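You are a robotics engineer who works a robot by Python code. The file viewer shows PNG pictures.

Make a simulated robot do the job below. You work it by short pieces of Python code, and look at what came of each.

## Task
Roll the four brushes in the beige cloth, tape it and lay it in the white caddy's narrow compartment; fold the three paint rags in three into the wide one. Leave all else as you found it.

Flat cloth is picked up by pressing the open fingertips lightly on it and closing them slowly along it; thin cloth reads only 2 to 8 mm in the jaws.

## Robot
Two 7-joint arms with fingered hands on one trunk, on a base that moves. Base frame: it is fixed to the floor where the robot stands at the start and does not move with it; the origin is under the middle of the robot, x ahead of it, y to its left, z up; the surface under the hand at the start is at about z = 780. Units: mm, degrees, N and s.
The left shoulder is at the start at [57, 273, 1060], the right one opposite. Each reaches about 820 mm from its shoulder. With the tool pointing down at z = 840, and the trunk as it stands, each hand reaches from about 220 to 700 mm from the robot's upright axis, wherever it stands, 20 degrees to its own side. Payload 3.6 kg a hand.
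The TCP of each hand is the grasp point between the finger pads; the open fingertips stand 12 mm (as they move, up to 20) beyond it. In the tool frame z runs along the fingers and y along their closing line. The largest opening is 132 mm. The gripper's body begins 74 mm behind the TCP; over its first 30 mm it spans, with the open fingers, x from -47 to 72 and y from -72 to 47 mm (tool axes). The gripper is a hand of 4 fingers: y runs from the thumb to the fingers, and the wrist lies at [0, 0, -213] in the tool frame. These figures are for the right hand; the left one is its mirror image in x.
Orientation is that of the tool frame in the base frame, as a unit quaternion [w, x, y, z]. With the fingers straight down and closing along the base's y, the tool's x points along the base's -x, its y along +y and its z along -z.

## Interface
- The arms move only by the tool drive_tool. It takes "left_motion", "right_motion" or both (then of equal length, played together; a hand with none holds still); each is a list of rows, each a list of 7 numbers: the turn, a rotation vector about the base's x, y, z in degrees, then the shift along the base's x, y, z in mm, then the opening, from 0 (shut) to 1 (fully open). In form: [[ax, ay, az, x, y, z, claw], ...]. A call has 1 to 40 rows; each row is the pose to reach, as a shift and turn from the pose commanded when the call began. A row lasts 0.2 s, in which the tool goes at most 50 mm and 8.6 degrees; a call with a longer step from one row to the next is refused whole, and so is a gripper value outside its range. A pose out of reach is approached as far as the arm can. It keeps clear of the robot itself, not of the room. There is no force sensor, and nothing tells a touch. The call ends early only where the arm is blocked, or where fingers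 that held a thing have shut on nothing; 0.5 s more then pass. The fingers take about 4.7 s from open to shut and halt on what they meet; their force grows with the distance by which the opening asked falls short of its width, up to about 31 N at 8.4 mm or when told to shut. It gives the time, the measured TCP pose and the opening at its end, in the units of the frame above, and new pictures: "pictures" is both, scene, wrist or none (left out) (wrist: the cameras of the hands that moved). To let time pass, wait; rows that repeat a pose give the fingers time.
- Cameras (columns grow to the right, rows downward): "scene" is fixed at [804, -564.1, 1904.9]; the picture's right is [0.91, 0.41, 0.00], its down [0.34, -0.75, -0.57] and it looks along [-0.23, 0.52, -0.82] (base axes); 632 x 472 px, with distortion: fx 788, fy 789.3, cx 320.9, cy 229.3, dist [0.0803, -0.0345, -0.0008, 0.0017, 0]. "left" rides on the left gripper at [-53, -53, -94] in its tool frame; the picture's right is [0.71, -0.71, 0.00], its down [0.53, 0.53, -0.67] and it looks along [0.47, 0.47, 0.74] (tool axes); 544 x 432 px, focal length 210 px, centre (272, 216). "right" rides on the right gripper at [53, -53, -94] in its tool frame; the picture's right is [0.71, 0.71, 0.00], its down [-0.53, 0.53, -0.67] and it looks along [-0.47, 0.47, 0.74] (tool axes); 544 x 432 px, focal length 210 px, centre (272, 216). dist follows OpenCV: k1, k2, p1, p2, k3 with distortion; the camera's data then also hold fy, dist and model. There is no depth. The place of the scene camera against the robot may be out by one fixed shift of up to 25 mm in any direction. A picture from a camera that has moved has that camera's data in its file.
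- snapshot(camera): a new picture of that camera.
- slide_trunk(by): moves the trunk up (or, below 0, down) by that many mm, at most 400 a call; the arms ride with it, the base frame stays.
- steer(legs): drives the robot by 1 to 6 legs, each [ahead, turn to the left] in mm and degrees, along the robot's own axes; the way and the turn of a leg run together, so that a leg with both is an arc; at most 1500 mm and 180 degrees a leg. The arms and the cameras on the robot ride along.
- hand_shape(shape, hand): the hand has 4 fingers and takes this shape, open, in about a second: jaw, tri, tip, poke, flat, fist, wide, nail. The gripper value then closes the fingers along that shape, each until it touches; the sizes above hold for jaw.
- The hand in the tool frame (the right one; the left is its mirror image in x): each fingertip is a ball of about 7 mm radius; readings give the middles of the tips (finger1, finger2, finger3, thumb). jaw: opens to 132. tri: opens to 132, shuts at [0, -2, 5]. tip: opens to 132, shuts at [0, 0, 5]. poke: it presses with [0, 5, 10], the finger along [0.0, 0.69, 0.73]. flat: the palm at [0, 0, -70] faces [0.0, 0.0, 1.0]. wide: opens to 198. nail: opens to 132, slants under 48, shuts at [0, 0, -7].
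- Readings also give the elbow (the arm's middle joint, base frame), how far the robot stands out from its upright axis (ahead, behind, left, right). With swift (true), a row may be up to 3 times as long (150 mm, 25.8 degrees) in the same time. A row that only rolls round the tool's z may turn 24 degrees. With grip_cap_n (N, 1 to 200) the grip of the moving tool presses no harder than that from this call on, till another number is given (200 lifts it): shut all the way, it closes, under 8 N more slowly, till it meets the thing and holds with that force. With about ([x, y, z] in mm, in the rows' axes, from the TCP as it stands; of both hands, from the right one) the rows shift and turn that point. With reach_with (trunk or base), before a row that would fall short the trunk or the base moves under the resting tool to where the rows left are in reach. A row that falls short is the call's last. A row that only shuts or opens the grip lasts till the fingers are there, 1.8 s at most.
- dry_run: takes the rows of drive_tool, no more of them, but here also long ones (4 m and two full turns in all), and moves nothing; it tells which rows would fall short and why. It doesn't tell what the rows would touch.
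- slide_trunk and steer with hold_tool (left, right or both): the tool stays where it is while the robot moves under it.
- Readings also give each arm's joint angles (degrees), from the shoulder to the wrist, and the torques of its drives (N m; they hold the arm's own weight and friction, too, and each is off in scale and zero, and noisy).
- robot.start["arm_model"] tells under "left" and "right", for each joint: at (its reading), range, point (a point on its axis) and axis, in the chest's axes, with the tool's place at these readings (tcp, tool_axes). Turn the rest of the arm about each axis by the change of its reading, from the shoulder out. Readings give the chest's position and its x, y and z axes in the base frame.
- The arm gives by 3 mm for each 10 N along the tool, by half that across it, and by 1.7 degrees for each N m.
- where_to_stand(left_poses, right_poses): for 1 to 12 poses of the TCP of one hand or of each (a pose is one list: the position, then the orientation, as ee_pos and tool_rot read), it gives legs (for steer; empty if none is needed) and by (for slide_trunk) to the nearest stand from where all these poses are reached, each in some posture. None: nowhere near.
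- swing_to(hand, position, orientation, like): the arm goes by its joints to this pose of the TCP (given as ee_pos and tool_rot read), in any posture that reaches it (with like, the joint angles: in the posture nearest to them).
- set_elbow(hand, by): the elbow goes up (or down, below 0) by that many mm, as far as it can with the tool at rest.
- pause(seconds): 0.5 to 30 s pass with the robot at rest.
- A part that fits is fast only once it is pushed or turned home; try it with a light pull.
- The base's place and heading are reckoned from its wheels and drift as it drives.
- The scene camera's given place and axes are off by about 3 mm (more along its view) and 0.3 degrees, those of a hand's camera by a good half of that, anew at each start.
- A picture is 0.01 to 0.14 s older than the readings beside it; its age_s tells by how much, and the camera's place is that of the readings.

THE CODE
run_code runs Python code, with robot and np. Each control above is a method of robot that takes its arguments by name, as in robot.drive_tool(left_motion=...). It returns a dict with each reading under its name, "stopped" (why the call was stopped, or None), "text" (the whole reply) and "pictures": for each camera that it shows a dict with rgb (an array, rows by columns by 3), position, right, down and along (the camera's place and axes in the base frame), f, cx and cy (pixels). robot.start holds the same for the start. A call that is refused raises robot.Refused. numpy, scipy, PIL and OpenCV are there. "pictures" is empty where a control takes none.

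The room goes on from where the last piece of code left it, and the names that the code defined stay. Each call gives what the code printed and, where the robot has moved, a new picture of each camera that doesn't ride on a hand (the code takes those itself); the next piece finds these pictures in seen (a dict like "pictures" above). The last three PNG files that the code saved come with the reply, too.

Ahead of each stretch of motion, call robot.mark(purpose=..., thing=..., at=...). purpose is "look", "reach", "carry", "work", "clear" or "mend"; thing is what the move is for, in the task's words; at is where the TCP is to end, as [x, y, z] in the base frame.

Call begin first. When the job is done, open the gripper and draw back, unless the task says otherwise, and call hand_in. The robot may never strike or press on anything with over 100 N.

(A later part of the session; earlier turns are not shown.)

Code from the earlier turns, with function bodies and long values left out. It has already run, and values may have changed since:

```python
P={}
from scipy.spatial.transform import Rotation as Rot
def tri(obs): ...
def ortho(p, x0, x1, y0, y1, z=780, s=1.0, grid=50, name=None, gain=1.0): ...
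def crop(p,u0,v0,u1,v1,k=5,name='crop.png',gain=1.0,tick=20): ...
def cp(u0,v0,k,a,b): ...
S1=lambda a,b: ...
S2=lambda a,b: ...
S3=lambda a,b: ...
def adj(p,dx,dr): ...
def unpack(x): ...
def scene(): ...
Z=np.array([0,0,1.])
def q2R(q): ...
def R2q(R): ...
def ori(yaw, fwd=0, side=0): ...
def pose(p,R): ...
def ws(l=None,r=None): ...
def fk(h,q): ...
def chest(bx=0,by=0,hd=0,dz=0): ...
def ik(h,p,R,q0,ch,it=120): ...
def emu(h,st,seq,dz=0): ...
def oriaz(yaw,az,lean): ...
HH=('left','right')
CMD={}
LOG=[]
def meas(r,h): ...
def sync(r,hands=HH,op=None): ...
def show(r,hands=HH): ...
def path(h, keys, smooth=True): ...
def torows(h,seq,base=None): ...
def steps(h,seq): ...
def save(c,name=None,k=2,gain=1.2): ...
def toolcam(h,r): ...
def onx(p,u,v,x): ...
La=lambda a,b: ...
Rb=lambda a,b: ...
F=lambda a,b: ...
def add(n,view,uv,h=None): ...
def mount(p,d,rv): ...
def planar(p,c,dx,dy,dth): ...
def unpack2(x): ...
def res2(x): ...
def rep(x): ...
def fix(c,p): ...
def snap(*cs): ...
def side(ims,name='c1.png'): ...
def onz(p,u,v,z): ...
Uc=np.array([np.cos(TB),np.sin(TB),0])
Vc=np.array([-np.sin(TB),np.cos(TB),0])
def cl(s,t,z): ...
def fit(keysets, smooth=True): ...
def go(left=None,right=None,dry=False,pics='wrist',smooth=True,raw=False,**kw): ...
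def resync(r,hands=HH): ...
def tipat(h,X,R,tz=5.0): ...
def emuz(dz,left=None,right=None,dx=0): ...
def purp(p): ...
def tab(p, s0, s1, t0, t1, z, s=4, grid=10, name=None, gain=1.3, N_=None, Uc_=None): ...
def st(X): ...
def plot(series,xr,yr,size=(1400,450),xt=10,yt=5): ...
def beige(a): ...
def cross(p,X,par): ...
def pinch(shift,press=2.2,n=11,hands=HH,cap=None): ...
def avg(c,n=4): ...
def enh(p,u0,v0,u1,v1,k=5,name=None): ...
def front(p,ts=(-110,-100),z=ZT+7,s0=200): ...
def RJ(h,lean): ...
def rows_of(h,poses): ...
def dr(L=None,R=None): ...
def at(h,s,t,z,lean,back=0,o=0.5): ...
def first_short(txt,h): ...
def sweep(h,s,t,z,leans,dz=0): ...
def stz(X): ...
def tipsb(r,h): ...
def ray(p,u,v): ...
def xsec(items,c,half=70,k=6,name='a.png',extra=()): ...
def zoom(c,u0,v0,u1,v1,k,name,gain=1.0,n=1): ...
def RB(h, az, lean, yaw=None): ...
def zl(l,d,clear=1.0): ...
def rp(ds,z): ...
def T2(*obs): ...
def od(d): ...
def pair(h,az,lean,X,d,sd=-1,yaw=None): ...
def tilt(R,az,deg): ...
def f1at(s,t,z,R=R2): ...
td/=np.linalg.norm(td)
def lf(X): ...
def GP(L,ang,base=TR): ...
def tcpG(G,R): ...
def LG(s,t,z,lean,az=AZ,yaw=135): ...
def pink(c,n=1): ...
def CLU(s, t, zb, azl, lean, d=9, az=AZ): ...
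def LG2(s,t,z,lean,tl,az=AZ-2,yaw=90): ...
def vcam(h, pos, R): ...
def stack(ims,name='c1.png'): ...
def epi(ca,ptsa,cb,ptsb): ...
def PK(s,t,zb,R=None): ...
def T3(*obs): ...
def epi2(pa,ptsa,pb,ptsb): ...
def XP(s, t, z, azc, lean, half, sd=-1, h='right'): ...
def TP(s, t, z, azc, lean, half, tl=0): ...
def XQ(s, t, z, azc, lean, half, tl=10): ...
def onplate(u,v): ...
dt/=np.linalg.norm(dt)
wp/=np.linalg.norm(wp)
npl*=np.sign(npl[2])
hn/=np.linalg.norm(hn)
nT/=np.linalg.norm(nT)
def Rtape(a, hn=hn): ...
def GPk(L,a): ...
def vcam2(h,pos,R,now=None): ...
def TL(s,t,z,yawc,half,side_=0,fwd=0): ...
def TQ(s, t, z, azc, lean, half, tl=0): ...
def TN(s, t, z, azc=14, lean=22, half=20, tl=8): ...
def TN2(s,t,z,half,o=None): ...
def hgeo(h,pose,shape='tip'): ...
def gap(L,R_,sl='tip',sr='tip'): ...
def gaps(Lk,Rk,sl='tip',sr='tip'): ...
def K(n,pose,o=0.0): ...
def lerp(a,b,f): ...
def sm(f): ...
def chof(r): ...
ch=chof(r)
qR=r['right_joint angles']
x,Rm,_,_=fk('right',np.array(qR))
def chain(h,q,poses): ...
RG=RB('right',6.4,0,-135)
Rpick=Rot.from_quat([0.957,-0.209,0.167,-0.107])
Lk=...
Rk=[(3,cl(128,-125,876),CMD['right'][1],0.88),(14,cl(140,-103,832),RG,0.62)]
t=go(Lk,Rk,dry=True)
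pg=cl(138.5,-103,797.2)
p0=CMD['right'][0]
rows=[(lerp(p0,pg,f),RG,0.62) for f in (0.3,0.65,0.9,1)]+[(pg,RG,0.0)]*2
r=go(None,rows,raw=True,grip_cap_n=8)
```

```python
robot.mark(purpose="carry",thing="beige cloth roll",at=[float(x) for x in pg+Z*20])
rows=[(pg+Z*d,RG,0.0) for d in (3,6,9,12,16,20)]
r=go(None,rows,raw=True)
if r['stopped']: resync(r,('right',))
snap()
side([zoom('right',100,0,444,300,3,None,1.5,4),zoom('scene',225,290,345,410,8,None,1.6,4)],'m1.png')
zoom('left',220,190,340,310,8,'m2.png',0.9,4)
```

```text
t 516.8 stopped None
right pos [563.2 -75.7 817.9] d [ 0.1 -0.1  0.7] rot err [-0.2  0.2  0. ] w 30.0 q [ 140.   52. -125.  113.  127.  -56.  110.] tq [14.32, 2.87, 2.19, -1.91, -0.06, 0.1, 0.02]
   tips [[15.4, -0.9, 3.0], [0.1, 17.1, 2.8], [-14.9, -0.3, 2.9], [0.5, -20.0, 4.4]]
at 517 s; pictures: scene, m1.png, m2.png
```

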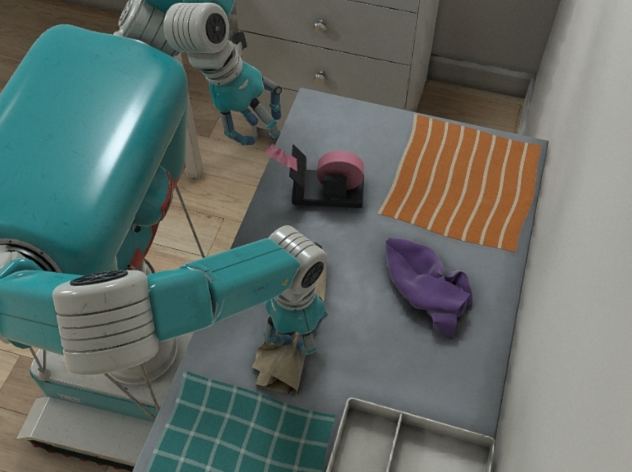

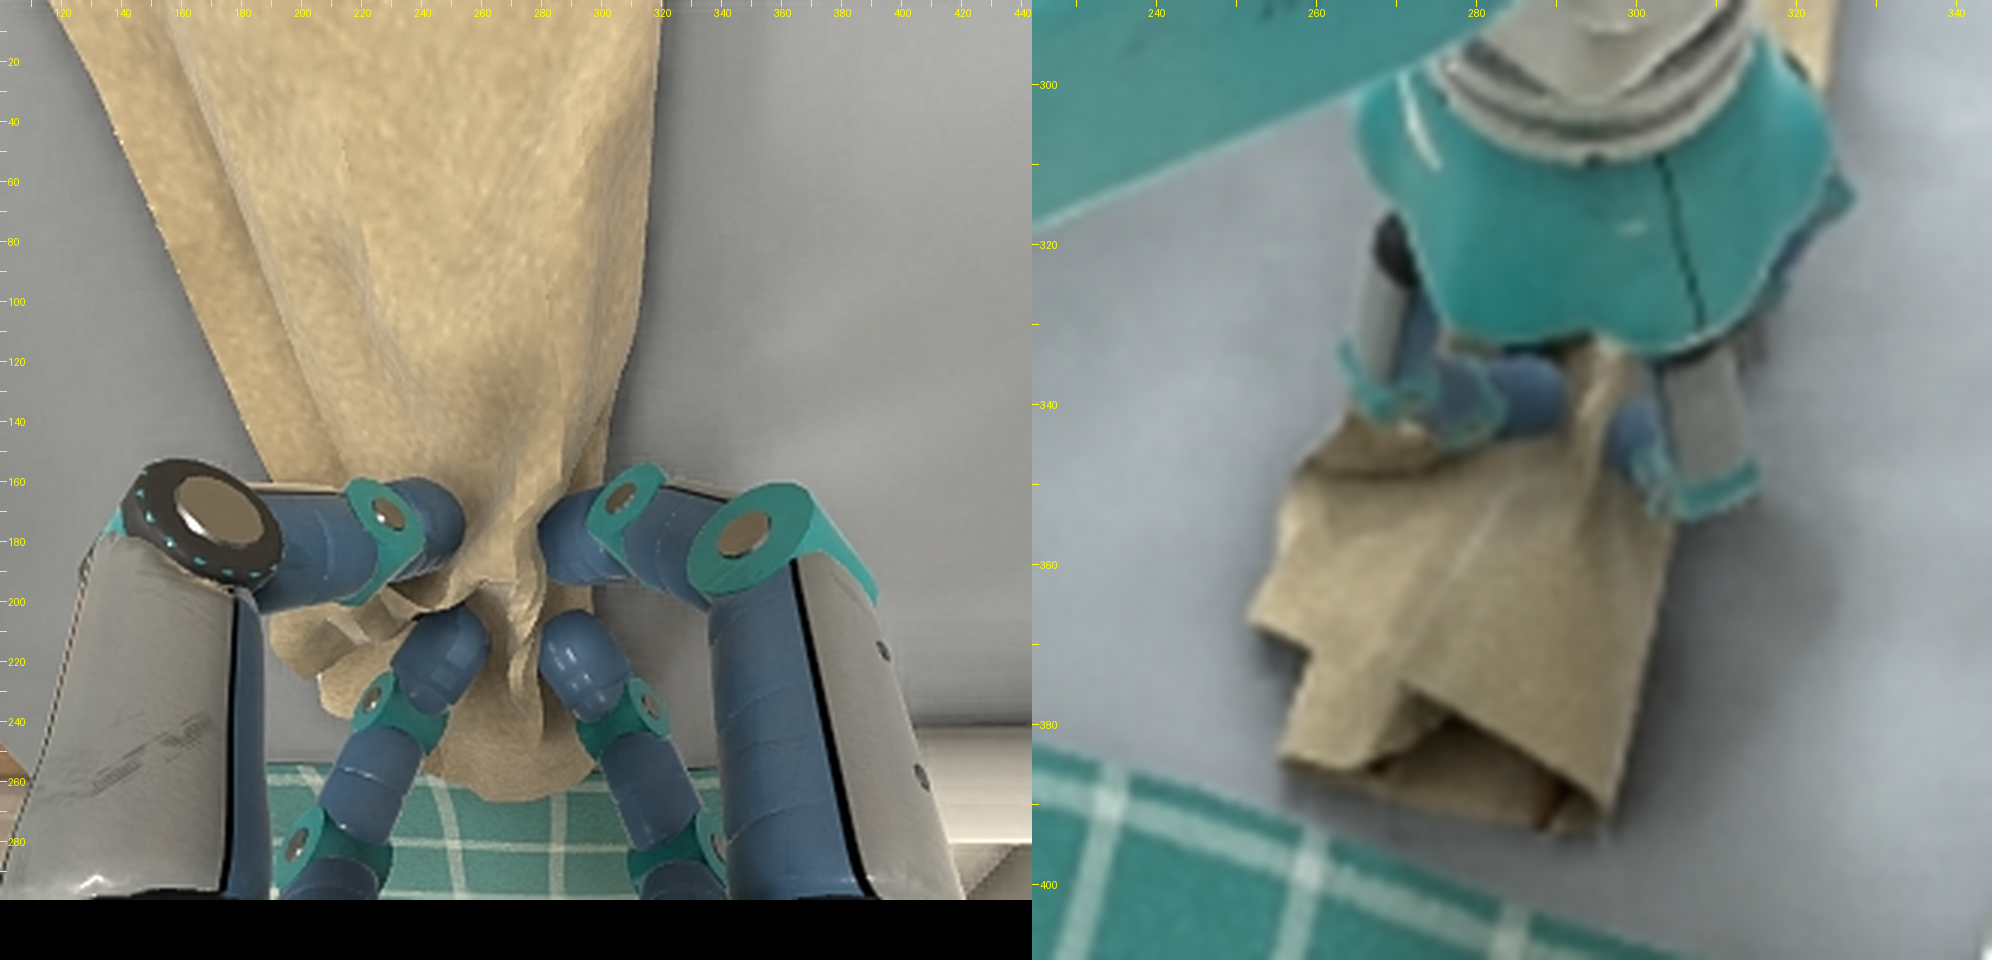

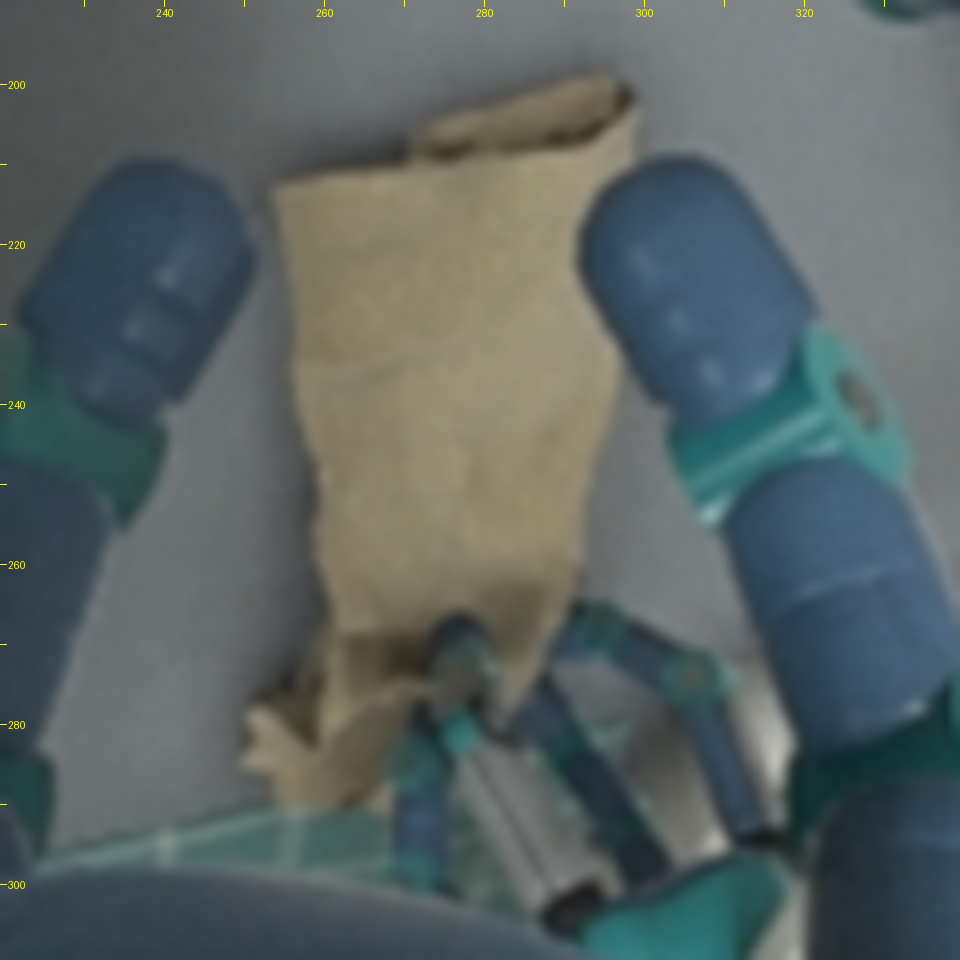

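```python
p0=CMD['right'][0]
robot.mark(purpose="work",thing="beige cloth roll",at=[float(x) for x in p0+Z*28])
rows=[(p0+Z*d+Uc*d*0.3,RG,0.0) for d in (3,8,14,20,25,28)]
r=go(None,rows,raw=True,grip_cap_n=15)
if r['stopped']: resync(r,('right',))
snap()
side([zoom('right',100,0,444,300,3,None,1.5,4),zoom('scene',225,290,345,410,8,None,1.6,4)],'m1.png')
zoom('left',220,190,340,310,8,'m2.png',1.1,4)
```

```text
t 518.6 stopped None
right pos [572.1 -74.4 846. ] d [0.6 0.3 0.8] rot err [-0.   0.1  0. ] w 17.6 q [ 142.   52. -124.  109.  130.  -60.  107.] tq [13.2, 2.14, 2.64, -2.91, 0.07, -0.01, -0.04]
   tips [[6.6, -0.4, 1.5], [0.5, 10.1, 1.7], [-7.9, 0.4, 1.3], [0.2, -11.4, 3.2]]
at 519 s; pictures: scene, m1.png, m2.png
```

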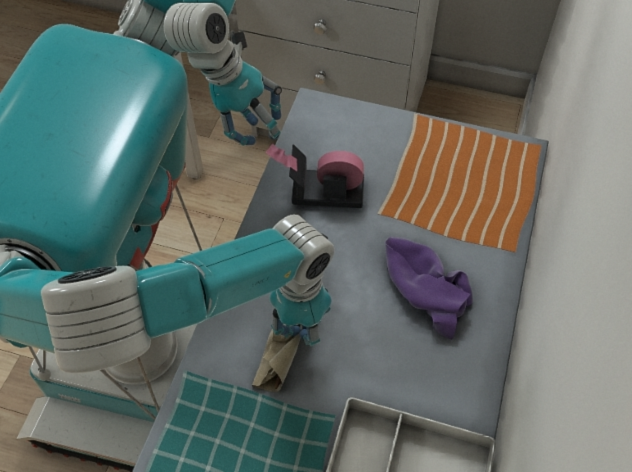

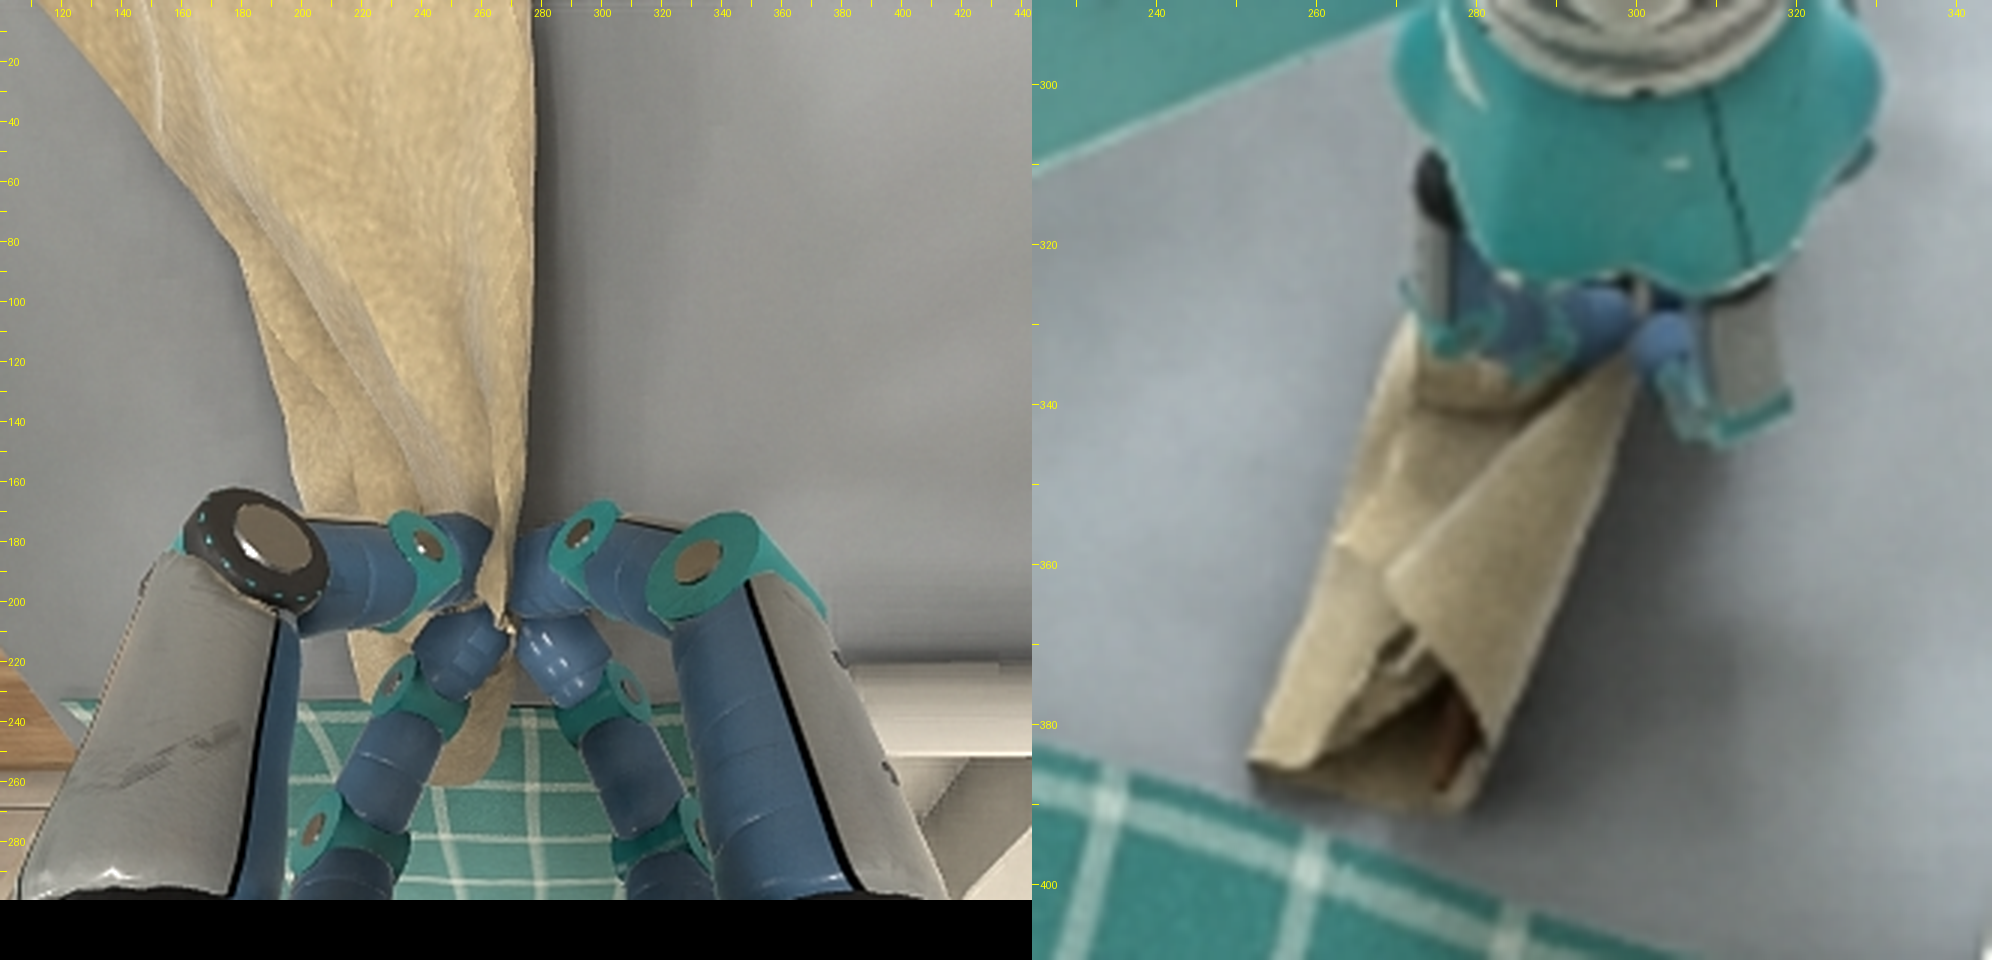

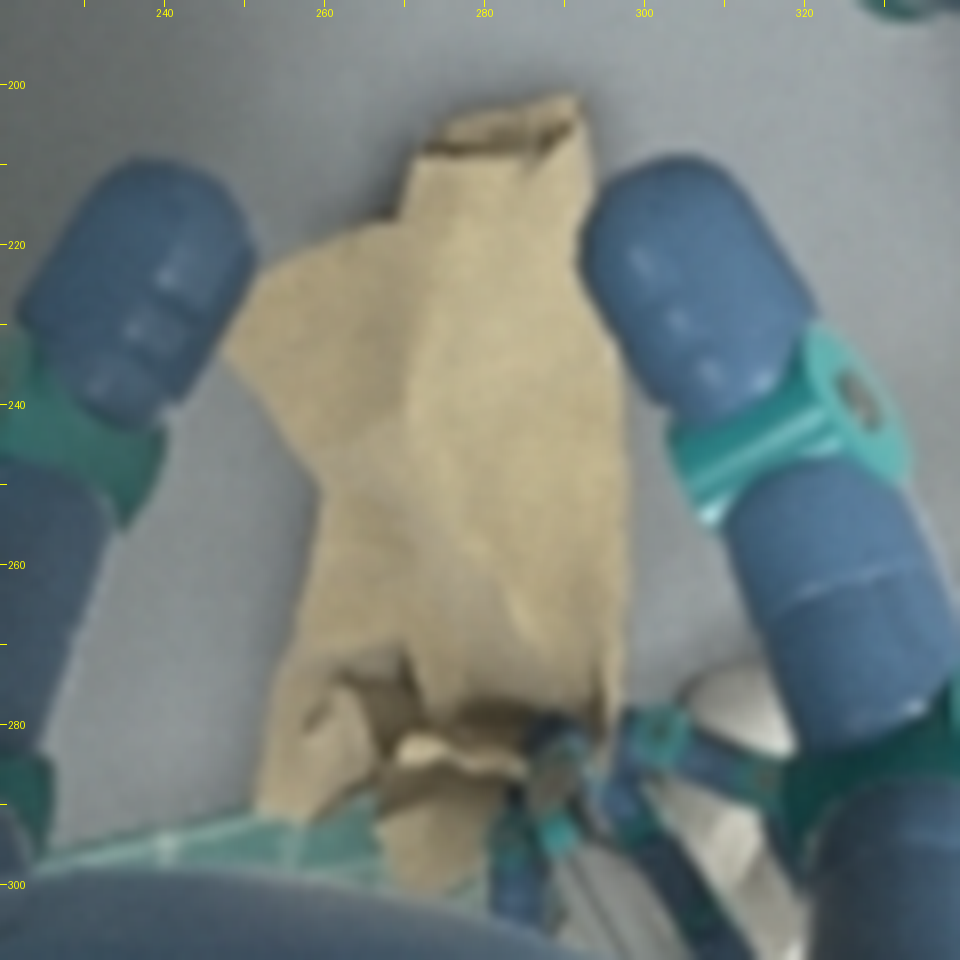

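```python
zoom('scene',240,350,300,400,16,'sc.png',2.6,12)
side([tab(P['right'],40,200,-220,0,790,4,10,None,1.4),tab(P['scene'],40,200,-220,-60,788,4,10,None,1.6),tab(P['left'],40,200,-40,90,790,4,10,None,1.1)],'t.png')
print(stz(P['left']['position']).round(),stz(P['right']['position']).round())
```

```text
[ -60.  236. 1037.] [148. -30. 939.]
at 519 s; pictures: sc.png
```

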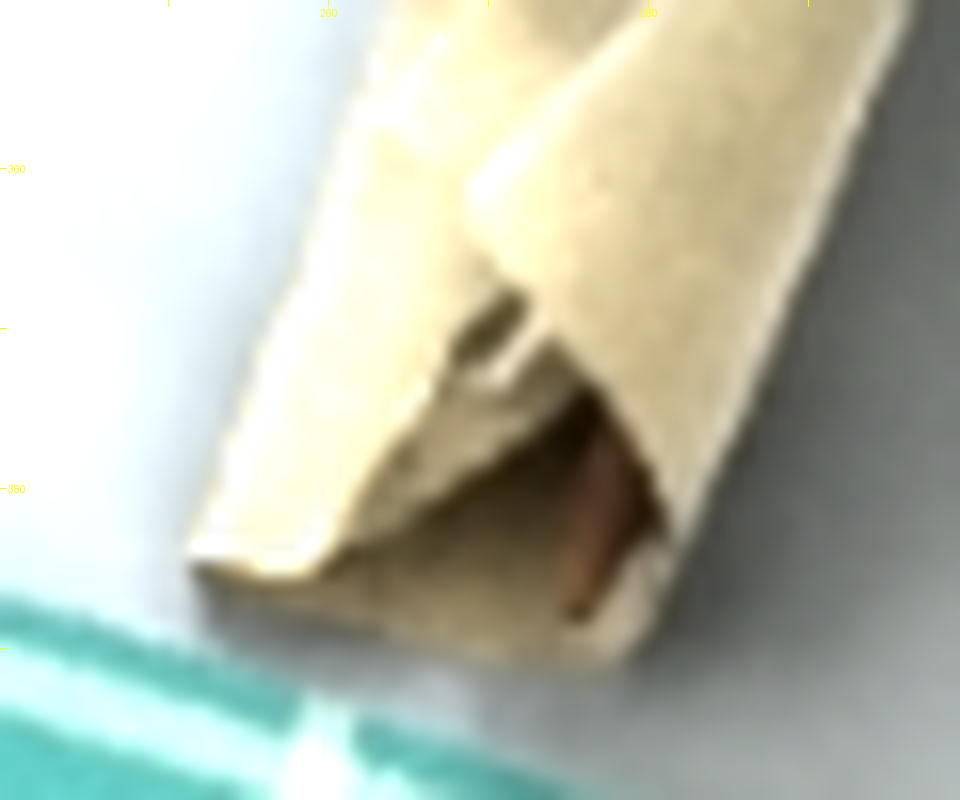

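View /workdir/runs/start0/t.png

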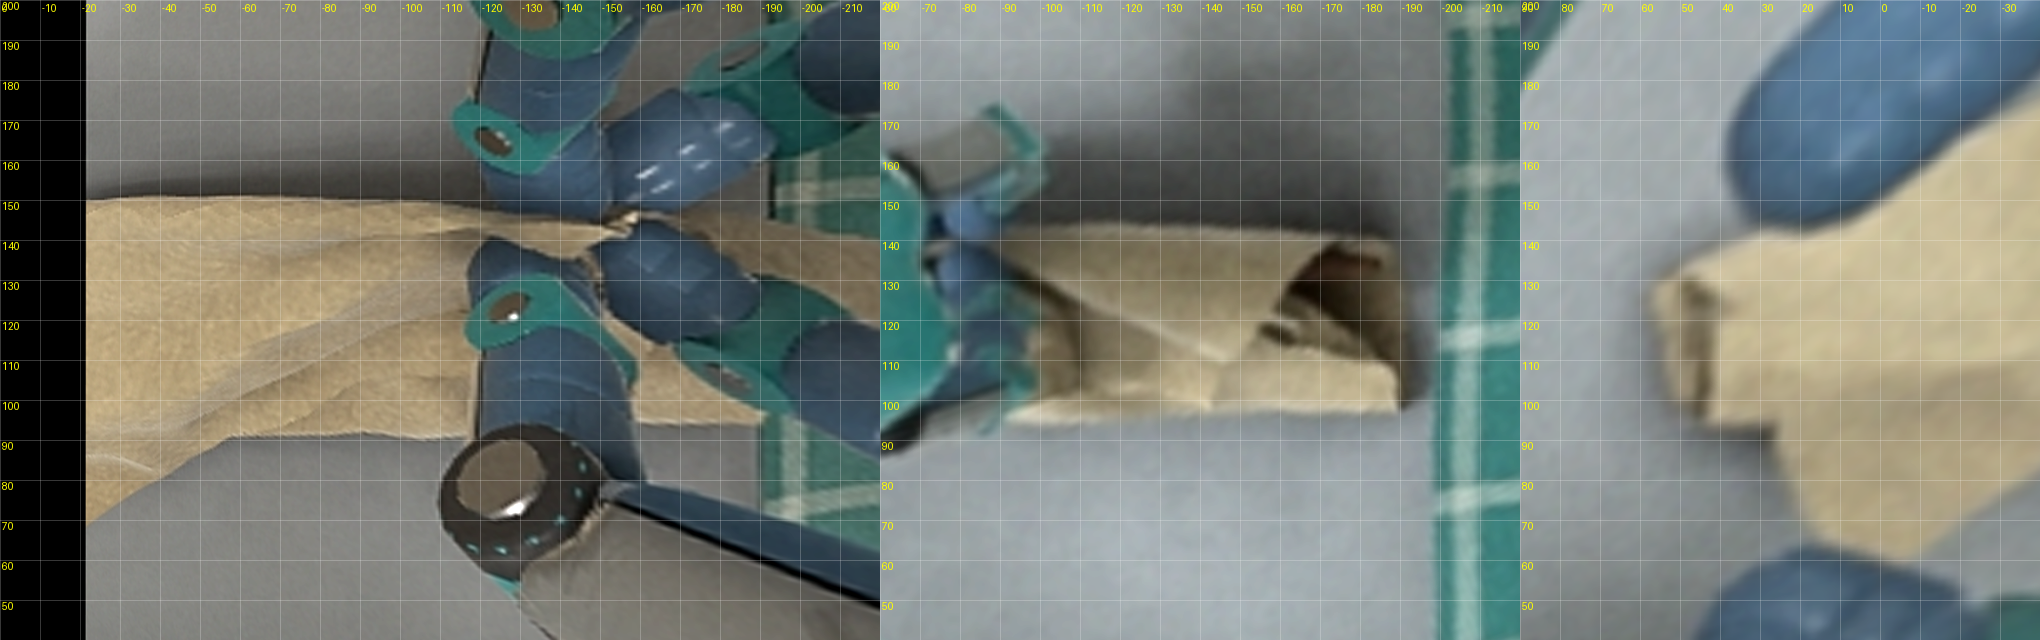

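```python
LGv=RB('left',6.4,0,135)
RGt=tilt(RG,6.4,10)
print('tilt check (wrist dir):',(RGt.apply([0,0,-1])@np.array([Uc,Vc,Z]).T).round(2))
Rk=[(3,cl(128,-103,841),RG,0.0),(3,cl(108,-103,828),RG,0.0),(2,cl(99,-103,814),RG,0.0),(7,cl(107,-103,816),RG,0.31),(7,cl(118,-103,820),RGt,0.62)]
Lk=[(9,np.array([470.,115,945]),Rot.from_rotvec((LGv*Rpick.inv()).as_rotvec()*0.6)*Rpick,0.5),(13,cl(114,40,850),LGv,0.55)]
gaps(Lk,Rk,'jaw','jaw'); t=go(Lk,Rk,dry=True)
if t.startswith('every'):
    robot.mark(purpose="work",thing="beige cloth roll",at=[float(x) for x in Rk[-1][1]])
    r=go(Lk,Rk); snap()
    side([zoom('left',80,40,460,320,3,None,1.3,4),zoom('right',100,0,444,300,3,None,1.5,4)],'m1.png')
    side([tab(P['left'],30,190,-120,90,792,4,10,None,1.3),tab(P['right'],30,190,-220,-20,792,4,10,None,1.4)],'t.png')
```

```text
tilt check (wrist dir): [ 0.   -0.17  0.98]
[173.5, 156.2, 139.8, 124.6, 111.0, 99.9, 92.2, 85.6, 78.0, 71.6, 65.0, 58.3, 51.6, 45.1, 39.0, 35.5, 33.0, 31.0, 29.4, 28.9, 29.7, 30.0]
22 rows {'left': (np.float64(14.0), np.float64(1.8)), 'right': (np.float64(10.2), np.float64(1.4))}
every row is in reach
left fingertips at the last pose, as now bent (base frame): [[501.0, 81.0, 844.0], [506.0, 42.0, 845.0], [544.0, 47.0, 845.0], [540.0, 86.0, 845.0]]
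right fingertips at the last pose, as now bent (base frame): [[547.0, -72.0, 819.0], [551.0, -84.0, 817.0], [538.0, -84.0, 817.0], [534.0, -71.0, 819.0]]
t 523.5 stopped None
left pos [522.9  63.7 849.6] d [ 0.1 -0.1 -0.4] rot err [-0.  -0.1  0.1] w 71.8 q [128.  32. -94.  94. -59.  74. 123.] tq [12.91, 4.84, 4.21, -2.21, 0.03, 0.0, 0.19]
   tips [[-42.3, 0.1, 6.5], [0.5, 41.9, 4.7], [42.8, -0.3, 4.7], [0.3, -42.6, 4.9]]
right pos [543.2 -78.  820.4] d [ 0.5 -0.1  0.4] rot err [0.  0.1 0.1] w 81.9 q [ 139.   60. -124.  120.  126.  -49.  110.] tq [12.6, 1.51, 2.86, -1.9, 0.02, 0.2, 0.08]
   tips [[47.1, -0.1, 5.5], [-0.2, 47.4, 5.3], [-46.7, 0.9, 4.3], [-0.4, -47.0, 4.8]]
at 524 s; pictures: scene, t.png
```

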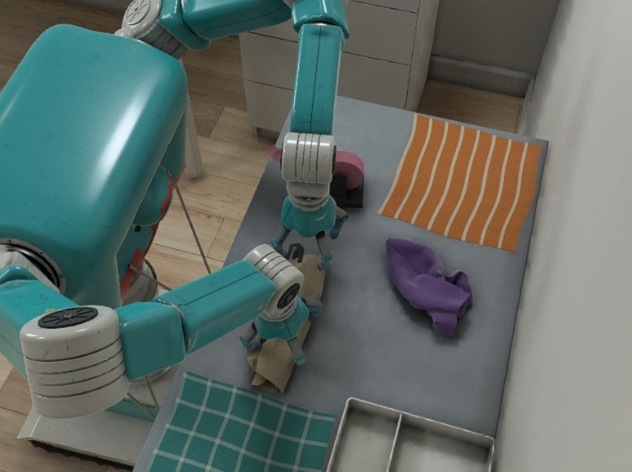

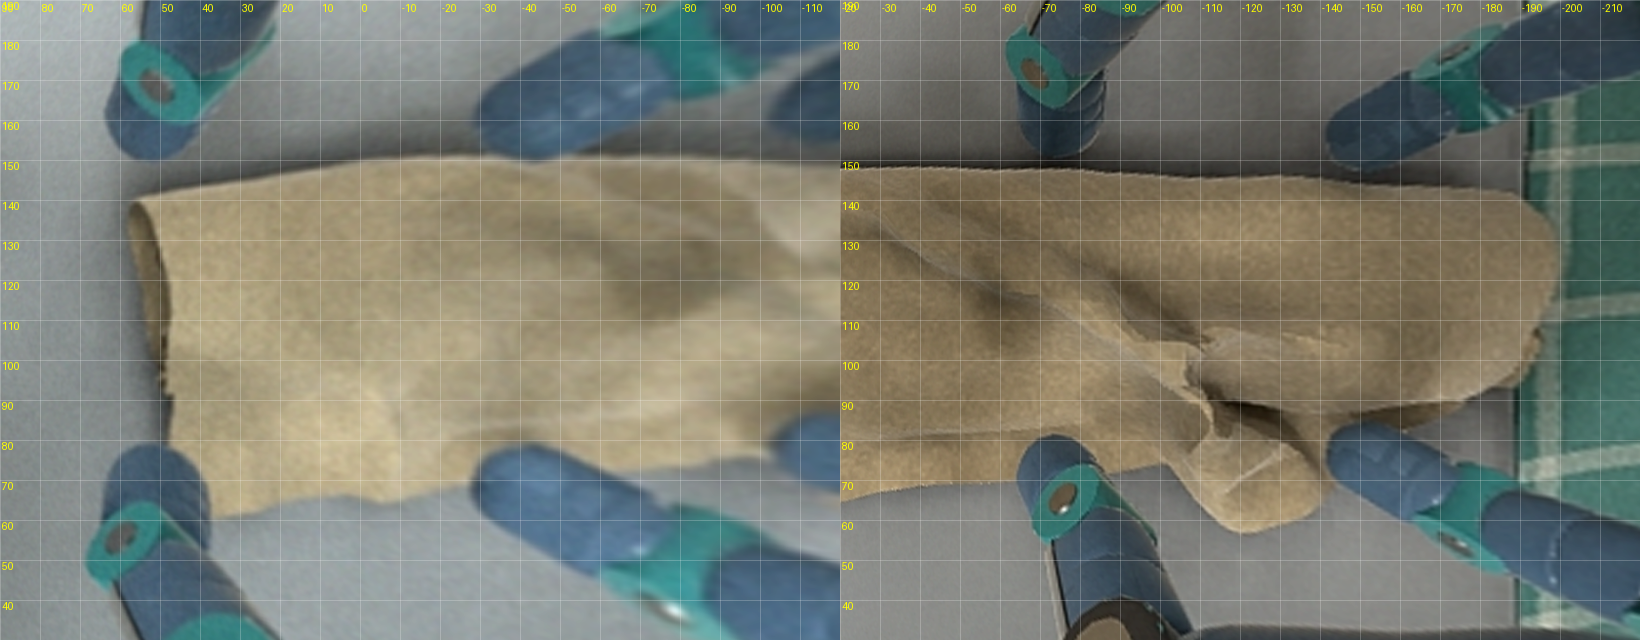

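View /workdir/runs/start0/m1.png

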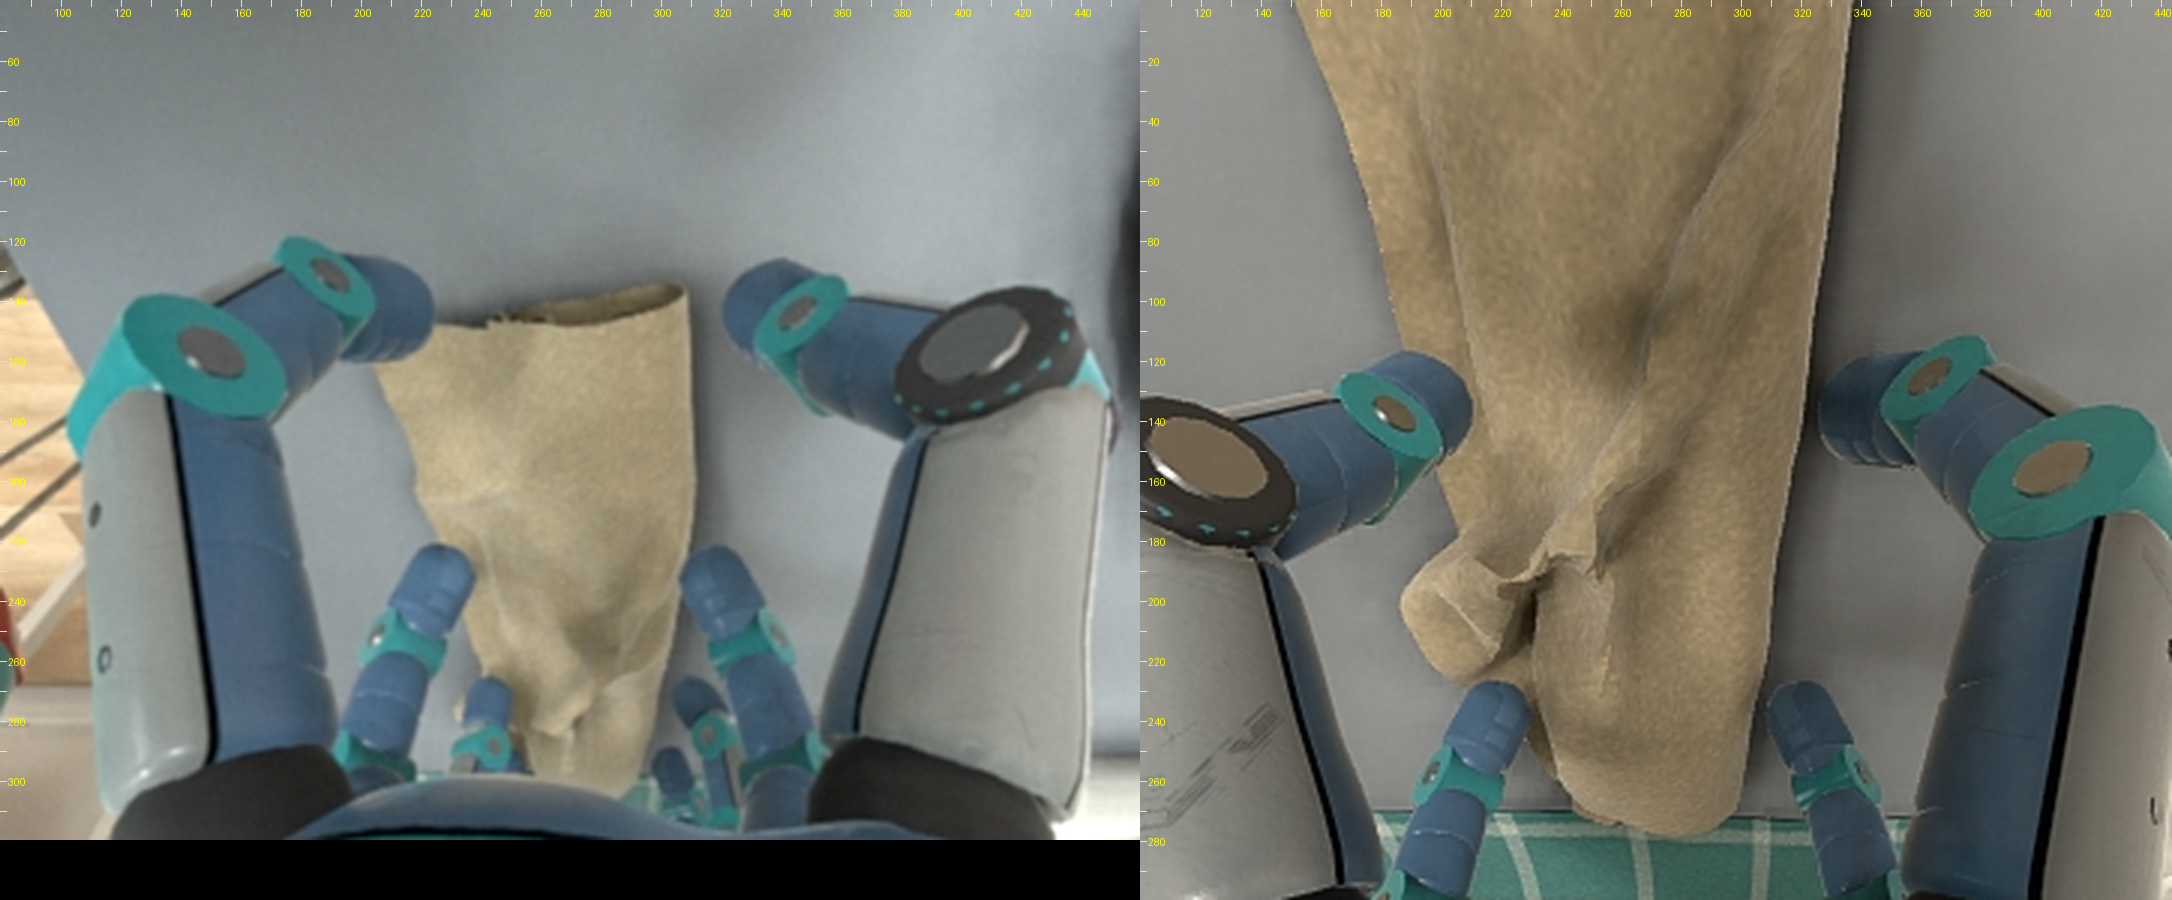

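```python
zoom('scene',230,320,320,405,11,'sc.png',1.9,10)
```

```text
at 524 s; pictures: sc.png
```

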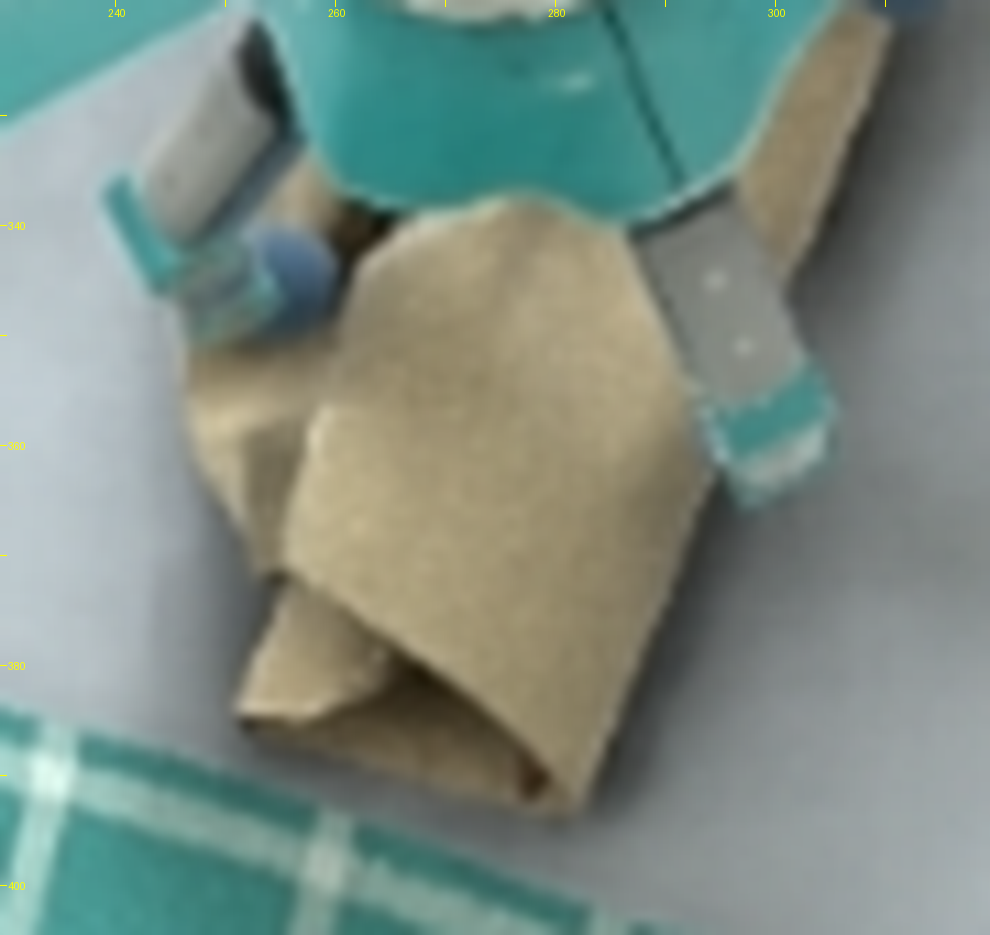

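```python
LGt=tilt(LGv,6.4,-8)
print((LGt.apply([0,0,-1])@np.array([Uc,Vc,Z]).T).round(2))
pR=cl(119.5,-103,802.5); pL=cl(117.5,15,799.2)
Lk=[(3,cl(117.5,20,825),LGt,0.62),(3,pL,LGt,0.62)]; Rk=[(5,pR,RGt,0.62)]
S=fit({'left':Lk,'right':Rk},True)
Lr=list(S['left']); Rr_=list(S['right']); Rr_+=[Rr_[-1]]*(len(Lr)-len(Rr_))
n=15
for i in range(1,n+3):
    f=min(i/n,1); Lr.append((cl(117.5,lerp(15,35,f),lerp(799.2,795.4,f)),LGt,0.0)); Rr_.append(Rr_[-1])
def gp(l,r_,f): return gap((l[0],l[1],f),r_,'jaw','jaw')[0]
print([gp(l,r_,0.62) for l,r_ in zip(Lr,Rr_)])
t=go(Lr,Rr_,raw=True,dry=True)
if t.startswith('every') and min(gp(l,r_,0.62) for l,r_ in zip(Lr,Rr_))>8:
    robot.mark(purpose="reach",thing="beige cloth roll",at=[float(x) for x in Lr[-1][0]])
    r=go(Lr,Rr_,raw=True,grip_cap_n=15)
    if r['stopped']: resync(r)
    snap()
    side([zoom('left',80,40,460,320,3,None,1.3,4),zoom('right',100,0,444,300,3,None,1.5,4)],'m1.png')
```

```text
[0.   0.14 0.99]
[25.2, 22.0, 21.6, 18.1, 15.4, 14.0, 15.4, 16.7, 18.0, 19.3, 20.7, 22.0, 23.3, 24.7, 26.0, 27.3, 28.7, 30.0, 31.3, 32.7, 34.0, 34.0, 34.0]
23 rows {'left': (np.float64(12.1), np.float64(2.7)), 'right': (np.float64(3.5), np.float64(0.0))}
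every row is in reach
left fingertips at the last pose, as now bent (base frame): [[494.0, 84.0, 785.0], [501.0, 26.0, 794.0], [561.0, 32.0, 794.0], [554.0, 92.0, 786.0]]
right fingertips at the last pose, as now bent (base frame): [[574.0, -41.0, 804.0], [581.0, -106.0, 792.0], [515.0, -113.0, 792.0], [507.0, -47.0, 804.0]]
t 528.6 stopped None
left pos [526.8  58.6 798.5] d [-0.1 -0.6  3.1] rot err [-0.2 -0.1 -0. ] w 23.0 q [122.  34. -96. 100. -65.  62. 125.] tq [11.61, 3.33, 2.73, -1.73, -0.16, -0.25, 0.07]
   tips [[-10.7, 0.8, 6.0], [-0.3, 33.9, 4.9], [39.0, -0.1, 5.2], [-0.4, -8.7, 4.9]]
right pos [544.1 -77.2 803.8] d [-0.1  0.5  1.3] rot err [-0.1  0.1  0.1] w 82.3 q [ 137.   59. -124.  120.  124.  -46.  111.] tq [12.64, 1.49, 2.65, -1.96, 0.07, 0.14, 0.04]
   tips [[47.1, -0.1, 5.5], [0.3, 48.3, 4.6], [-47.6, 0.0, 5.0], [-0.4, -47.0, 4.8]]
at 529 s; pictures: scene
```

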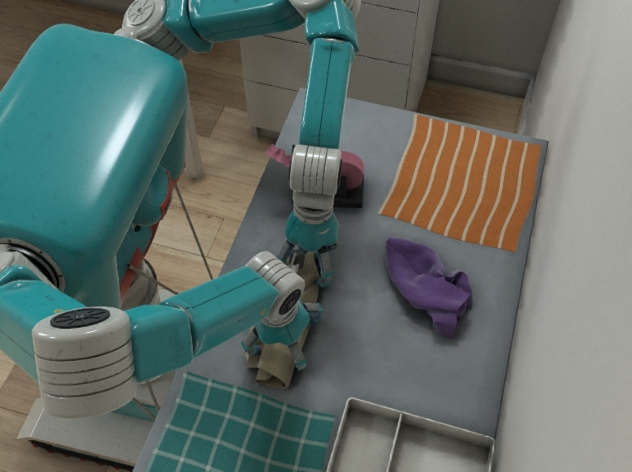

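View /workdir/runs/start0/m1.png

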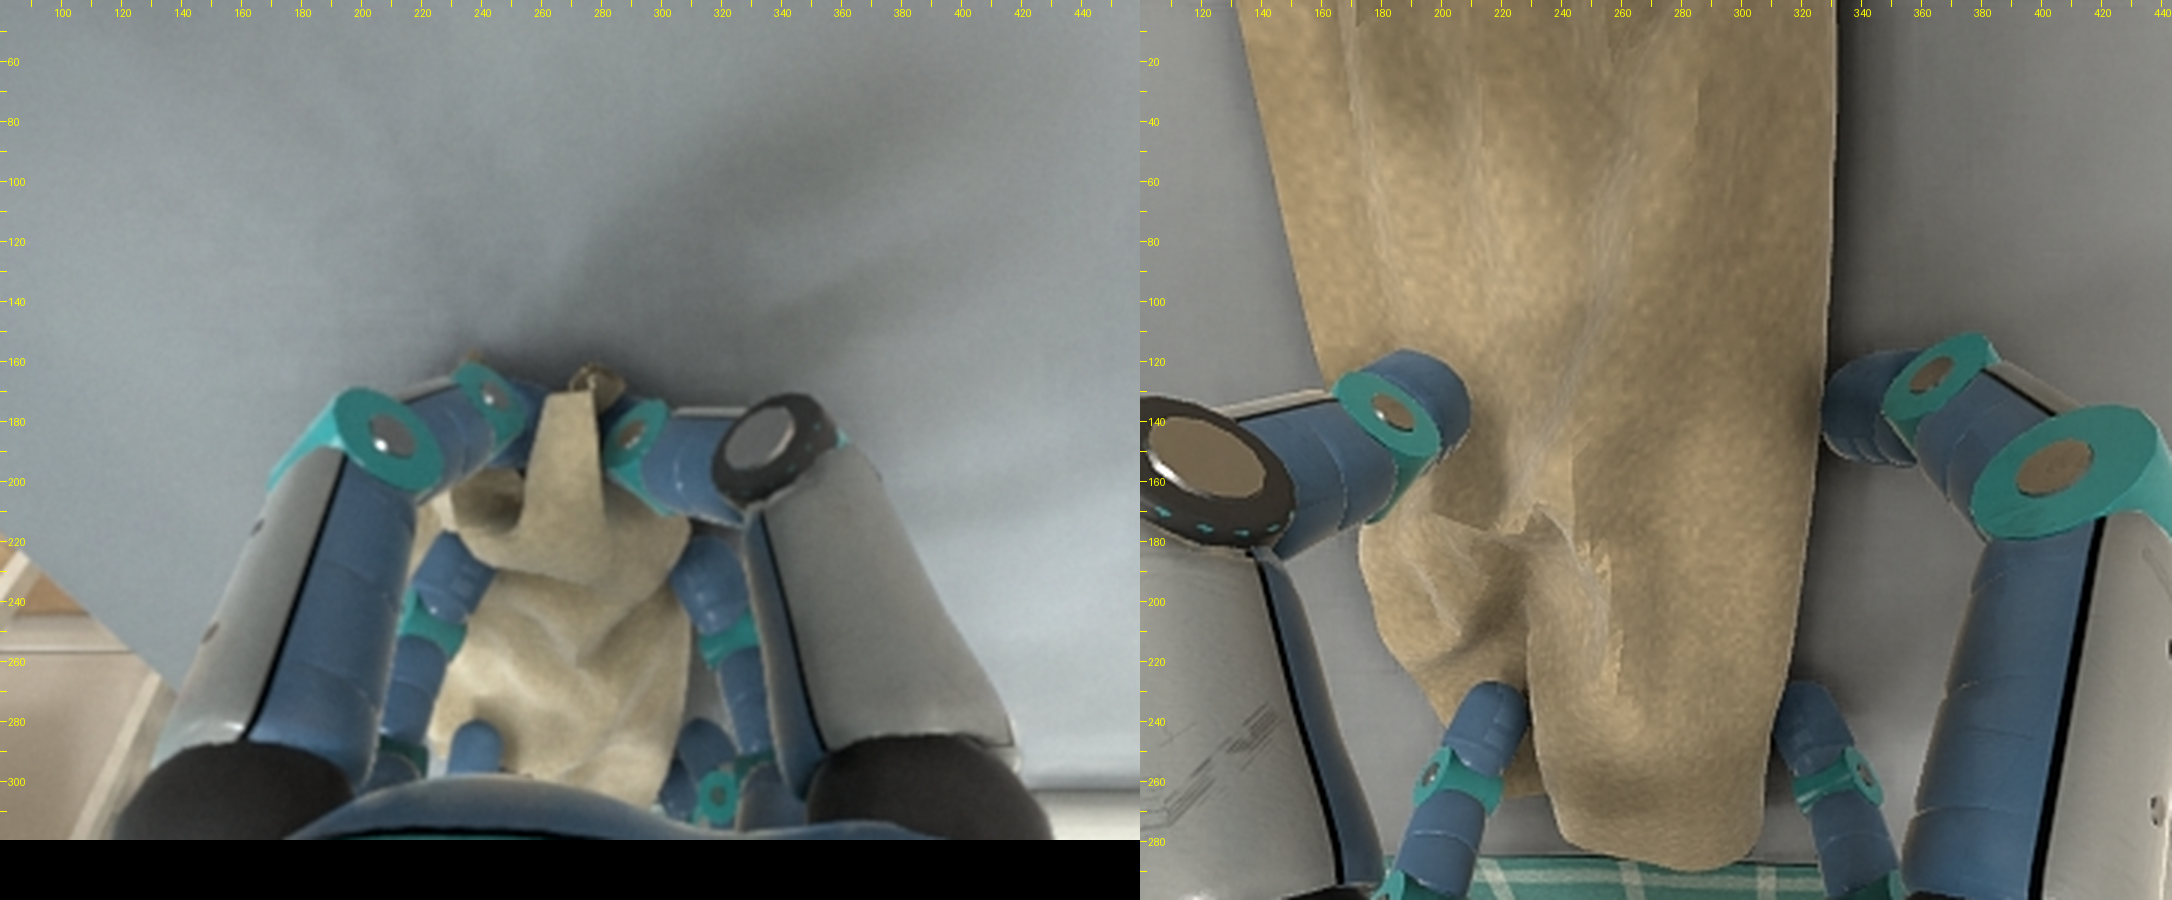

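```python
L2=tilt(LGv,6.4,-2)
Lk=[(9,cl(118.5,31,835),L2,0.0)]
print(gap((Lk[0][1],L2,0.45),CMD['right'],'jaw','jaw'))
robot.mark(purpose="work",thing="beige cloth roll",at=[float(x) for x in Lk[-1][1]])
r=go(Lk,None)
if r['stopped']: resync(r,('left',))
snap()
zoom('scene',230,300,330,405,9,'sc.png',1.9,6)
side([zoom('left',140,120,400,320,4,None,1.3,4),zoom('right',100,0,444,300,3,None,1.5,4)],'m1.png')
print(tipsb(r,'right'))
```

```text
(26.5, array([118.,  35., 953.]), array([119., -47., 914.]))
t 530.9 stopped None
left pos [528.5  55.  835.3] d [ 0.2 -0.3  0.3] rot err [-0.1  0.1  0.1] w 4.3 q [127.  30. -95.  94. -60.  71. 123.] tq [12.95, 4.86, 4.43, -2.67, 0.09, 0.05, 0.18]
   tips [[-8.6, -0.1, 11.4], [0.6, 12.8, 0.9], [18.1, -0.3, 0.8], [-0.1, -5.7, 7.2]]
[array([152.91716268, -69.08666812, 803.10775466]), array([ 154.19955434, -135.54451088,  792.36901139]), array([  86.17488298, -135.36398784,  792.10162044]), array([ 86.16855585, -69.78944081, 803.80028451])]
at 531 s; pictures: scene, sc.png
```

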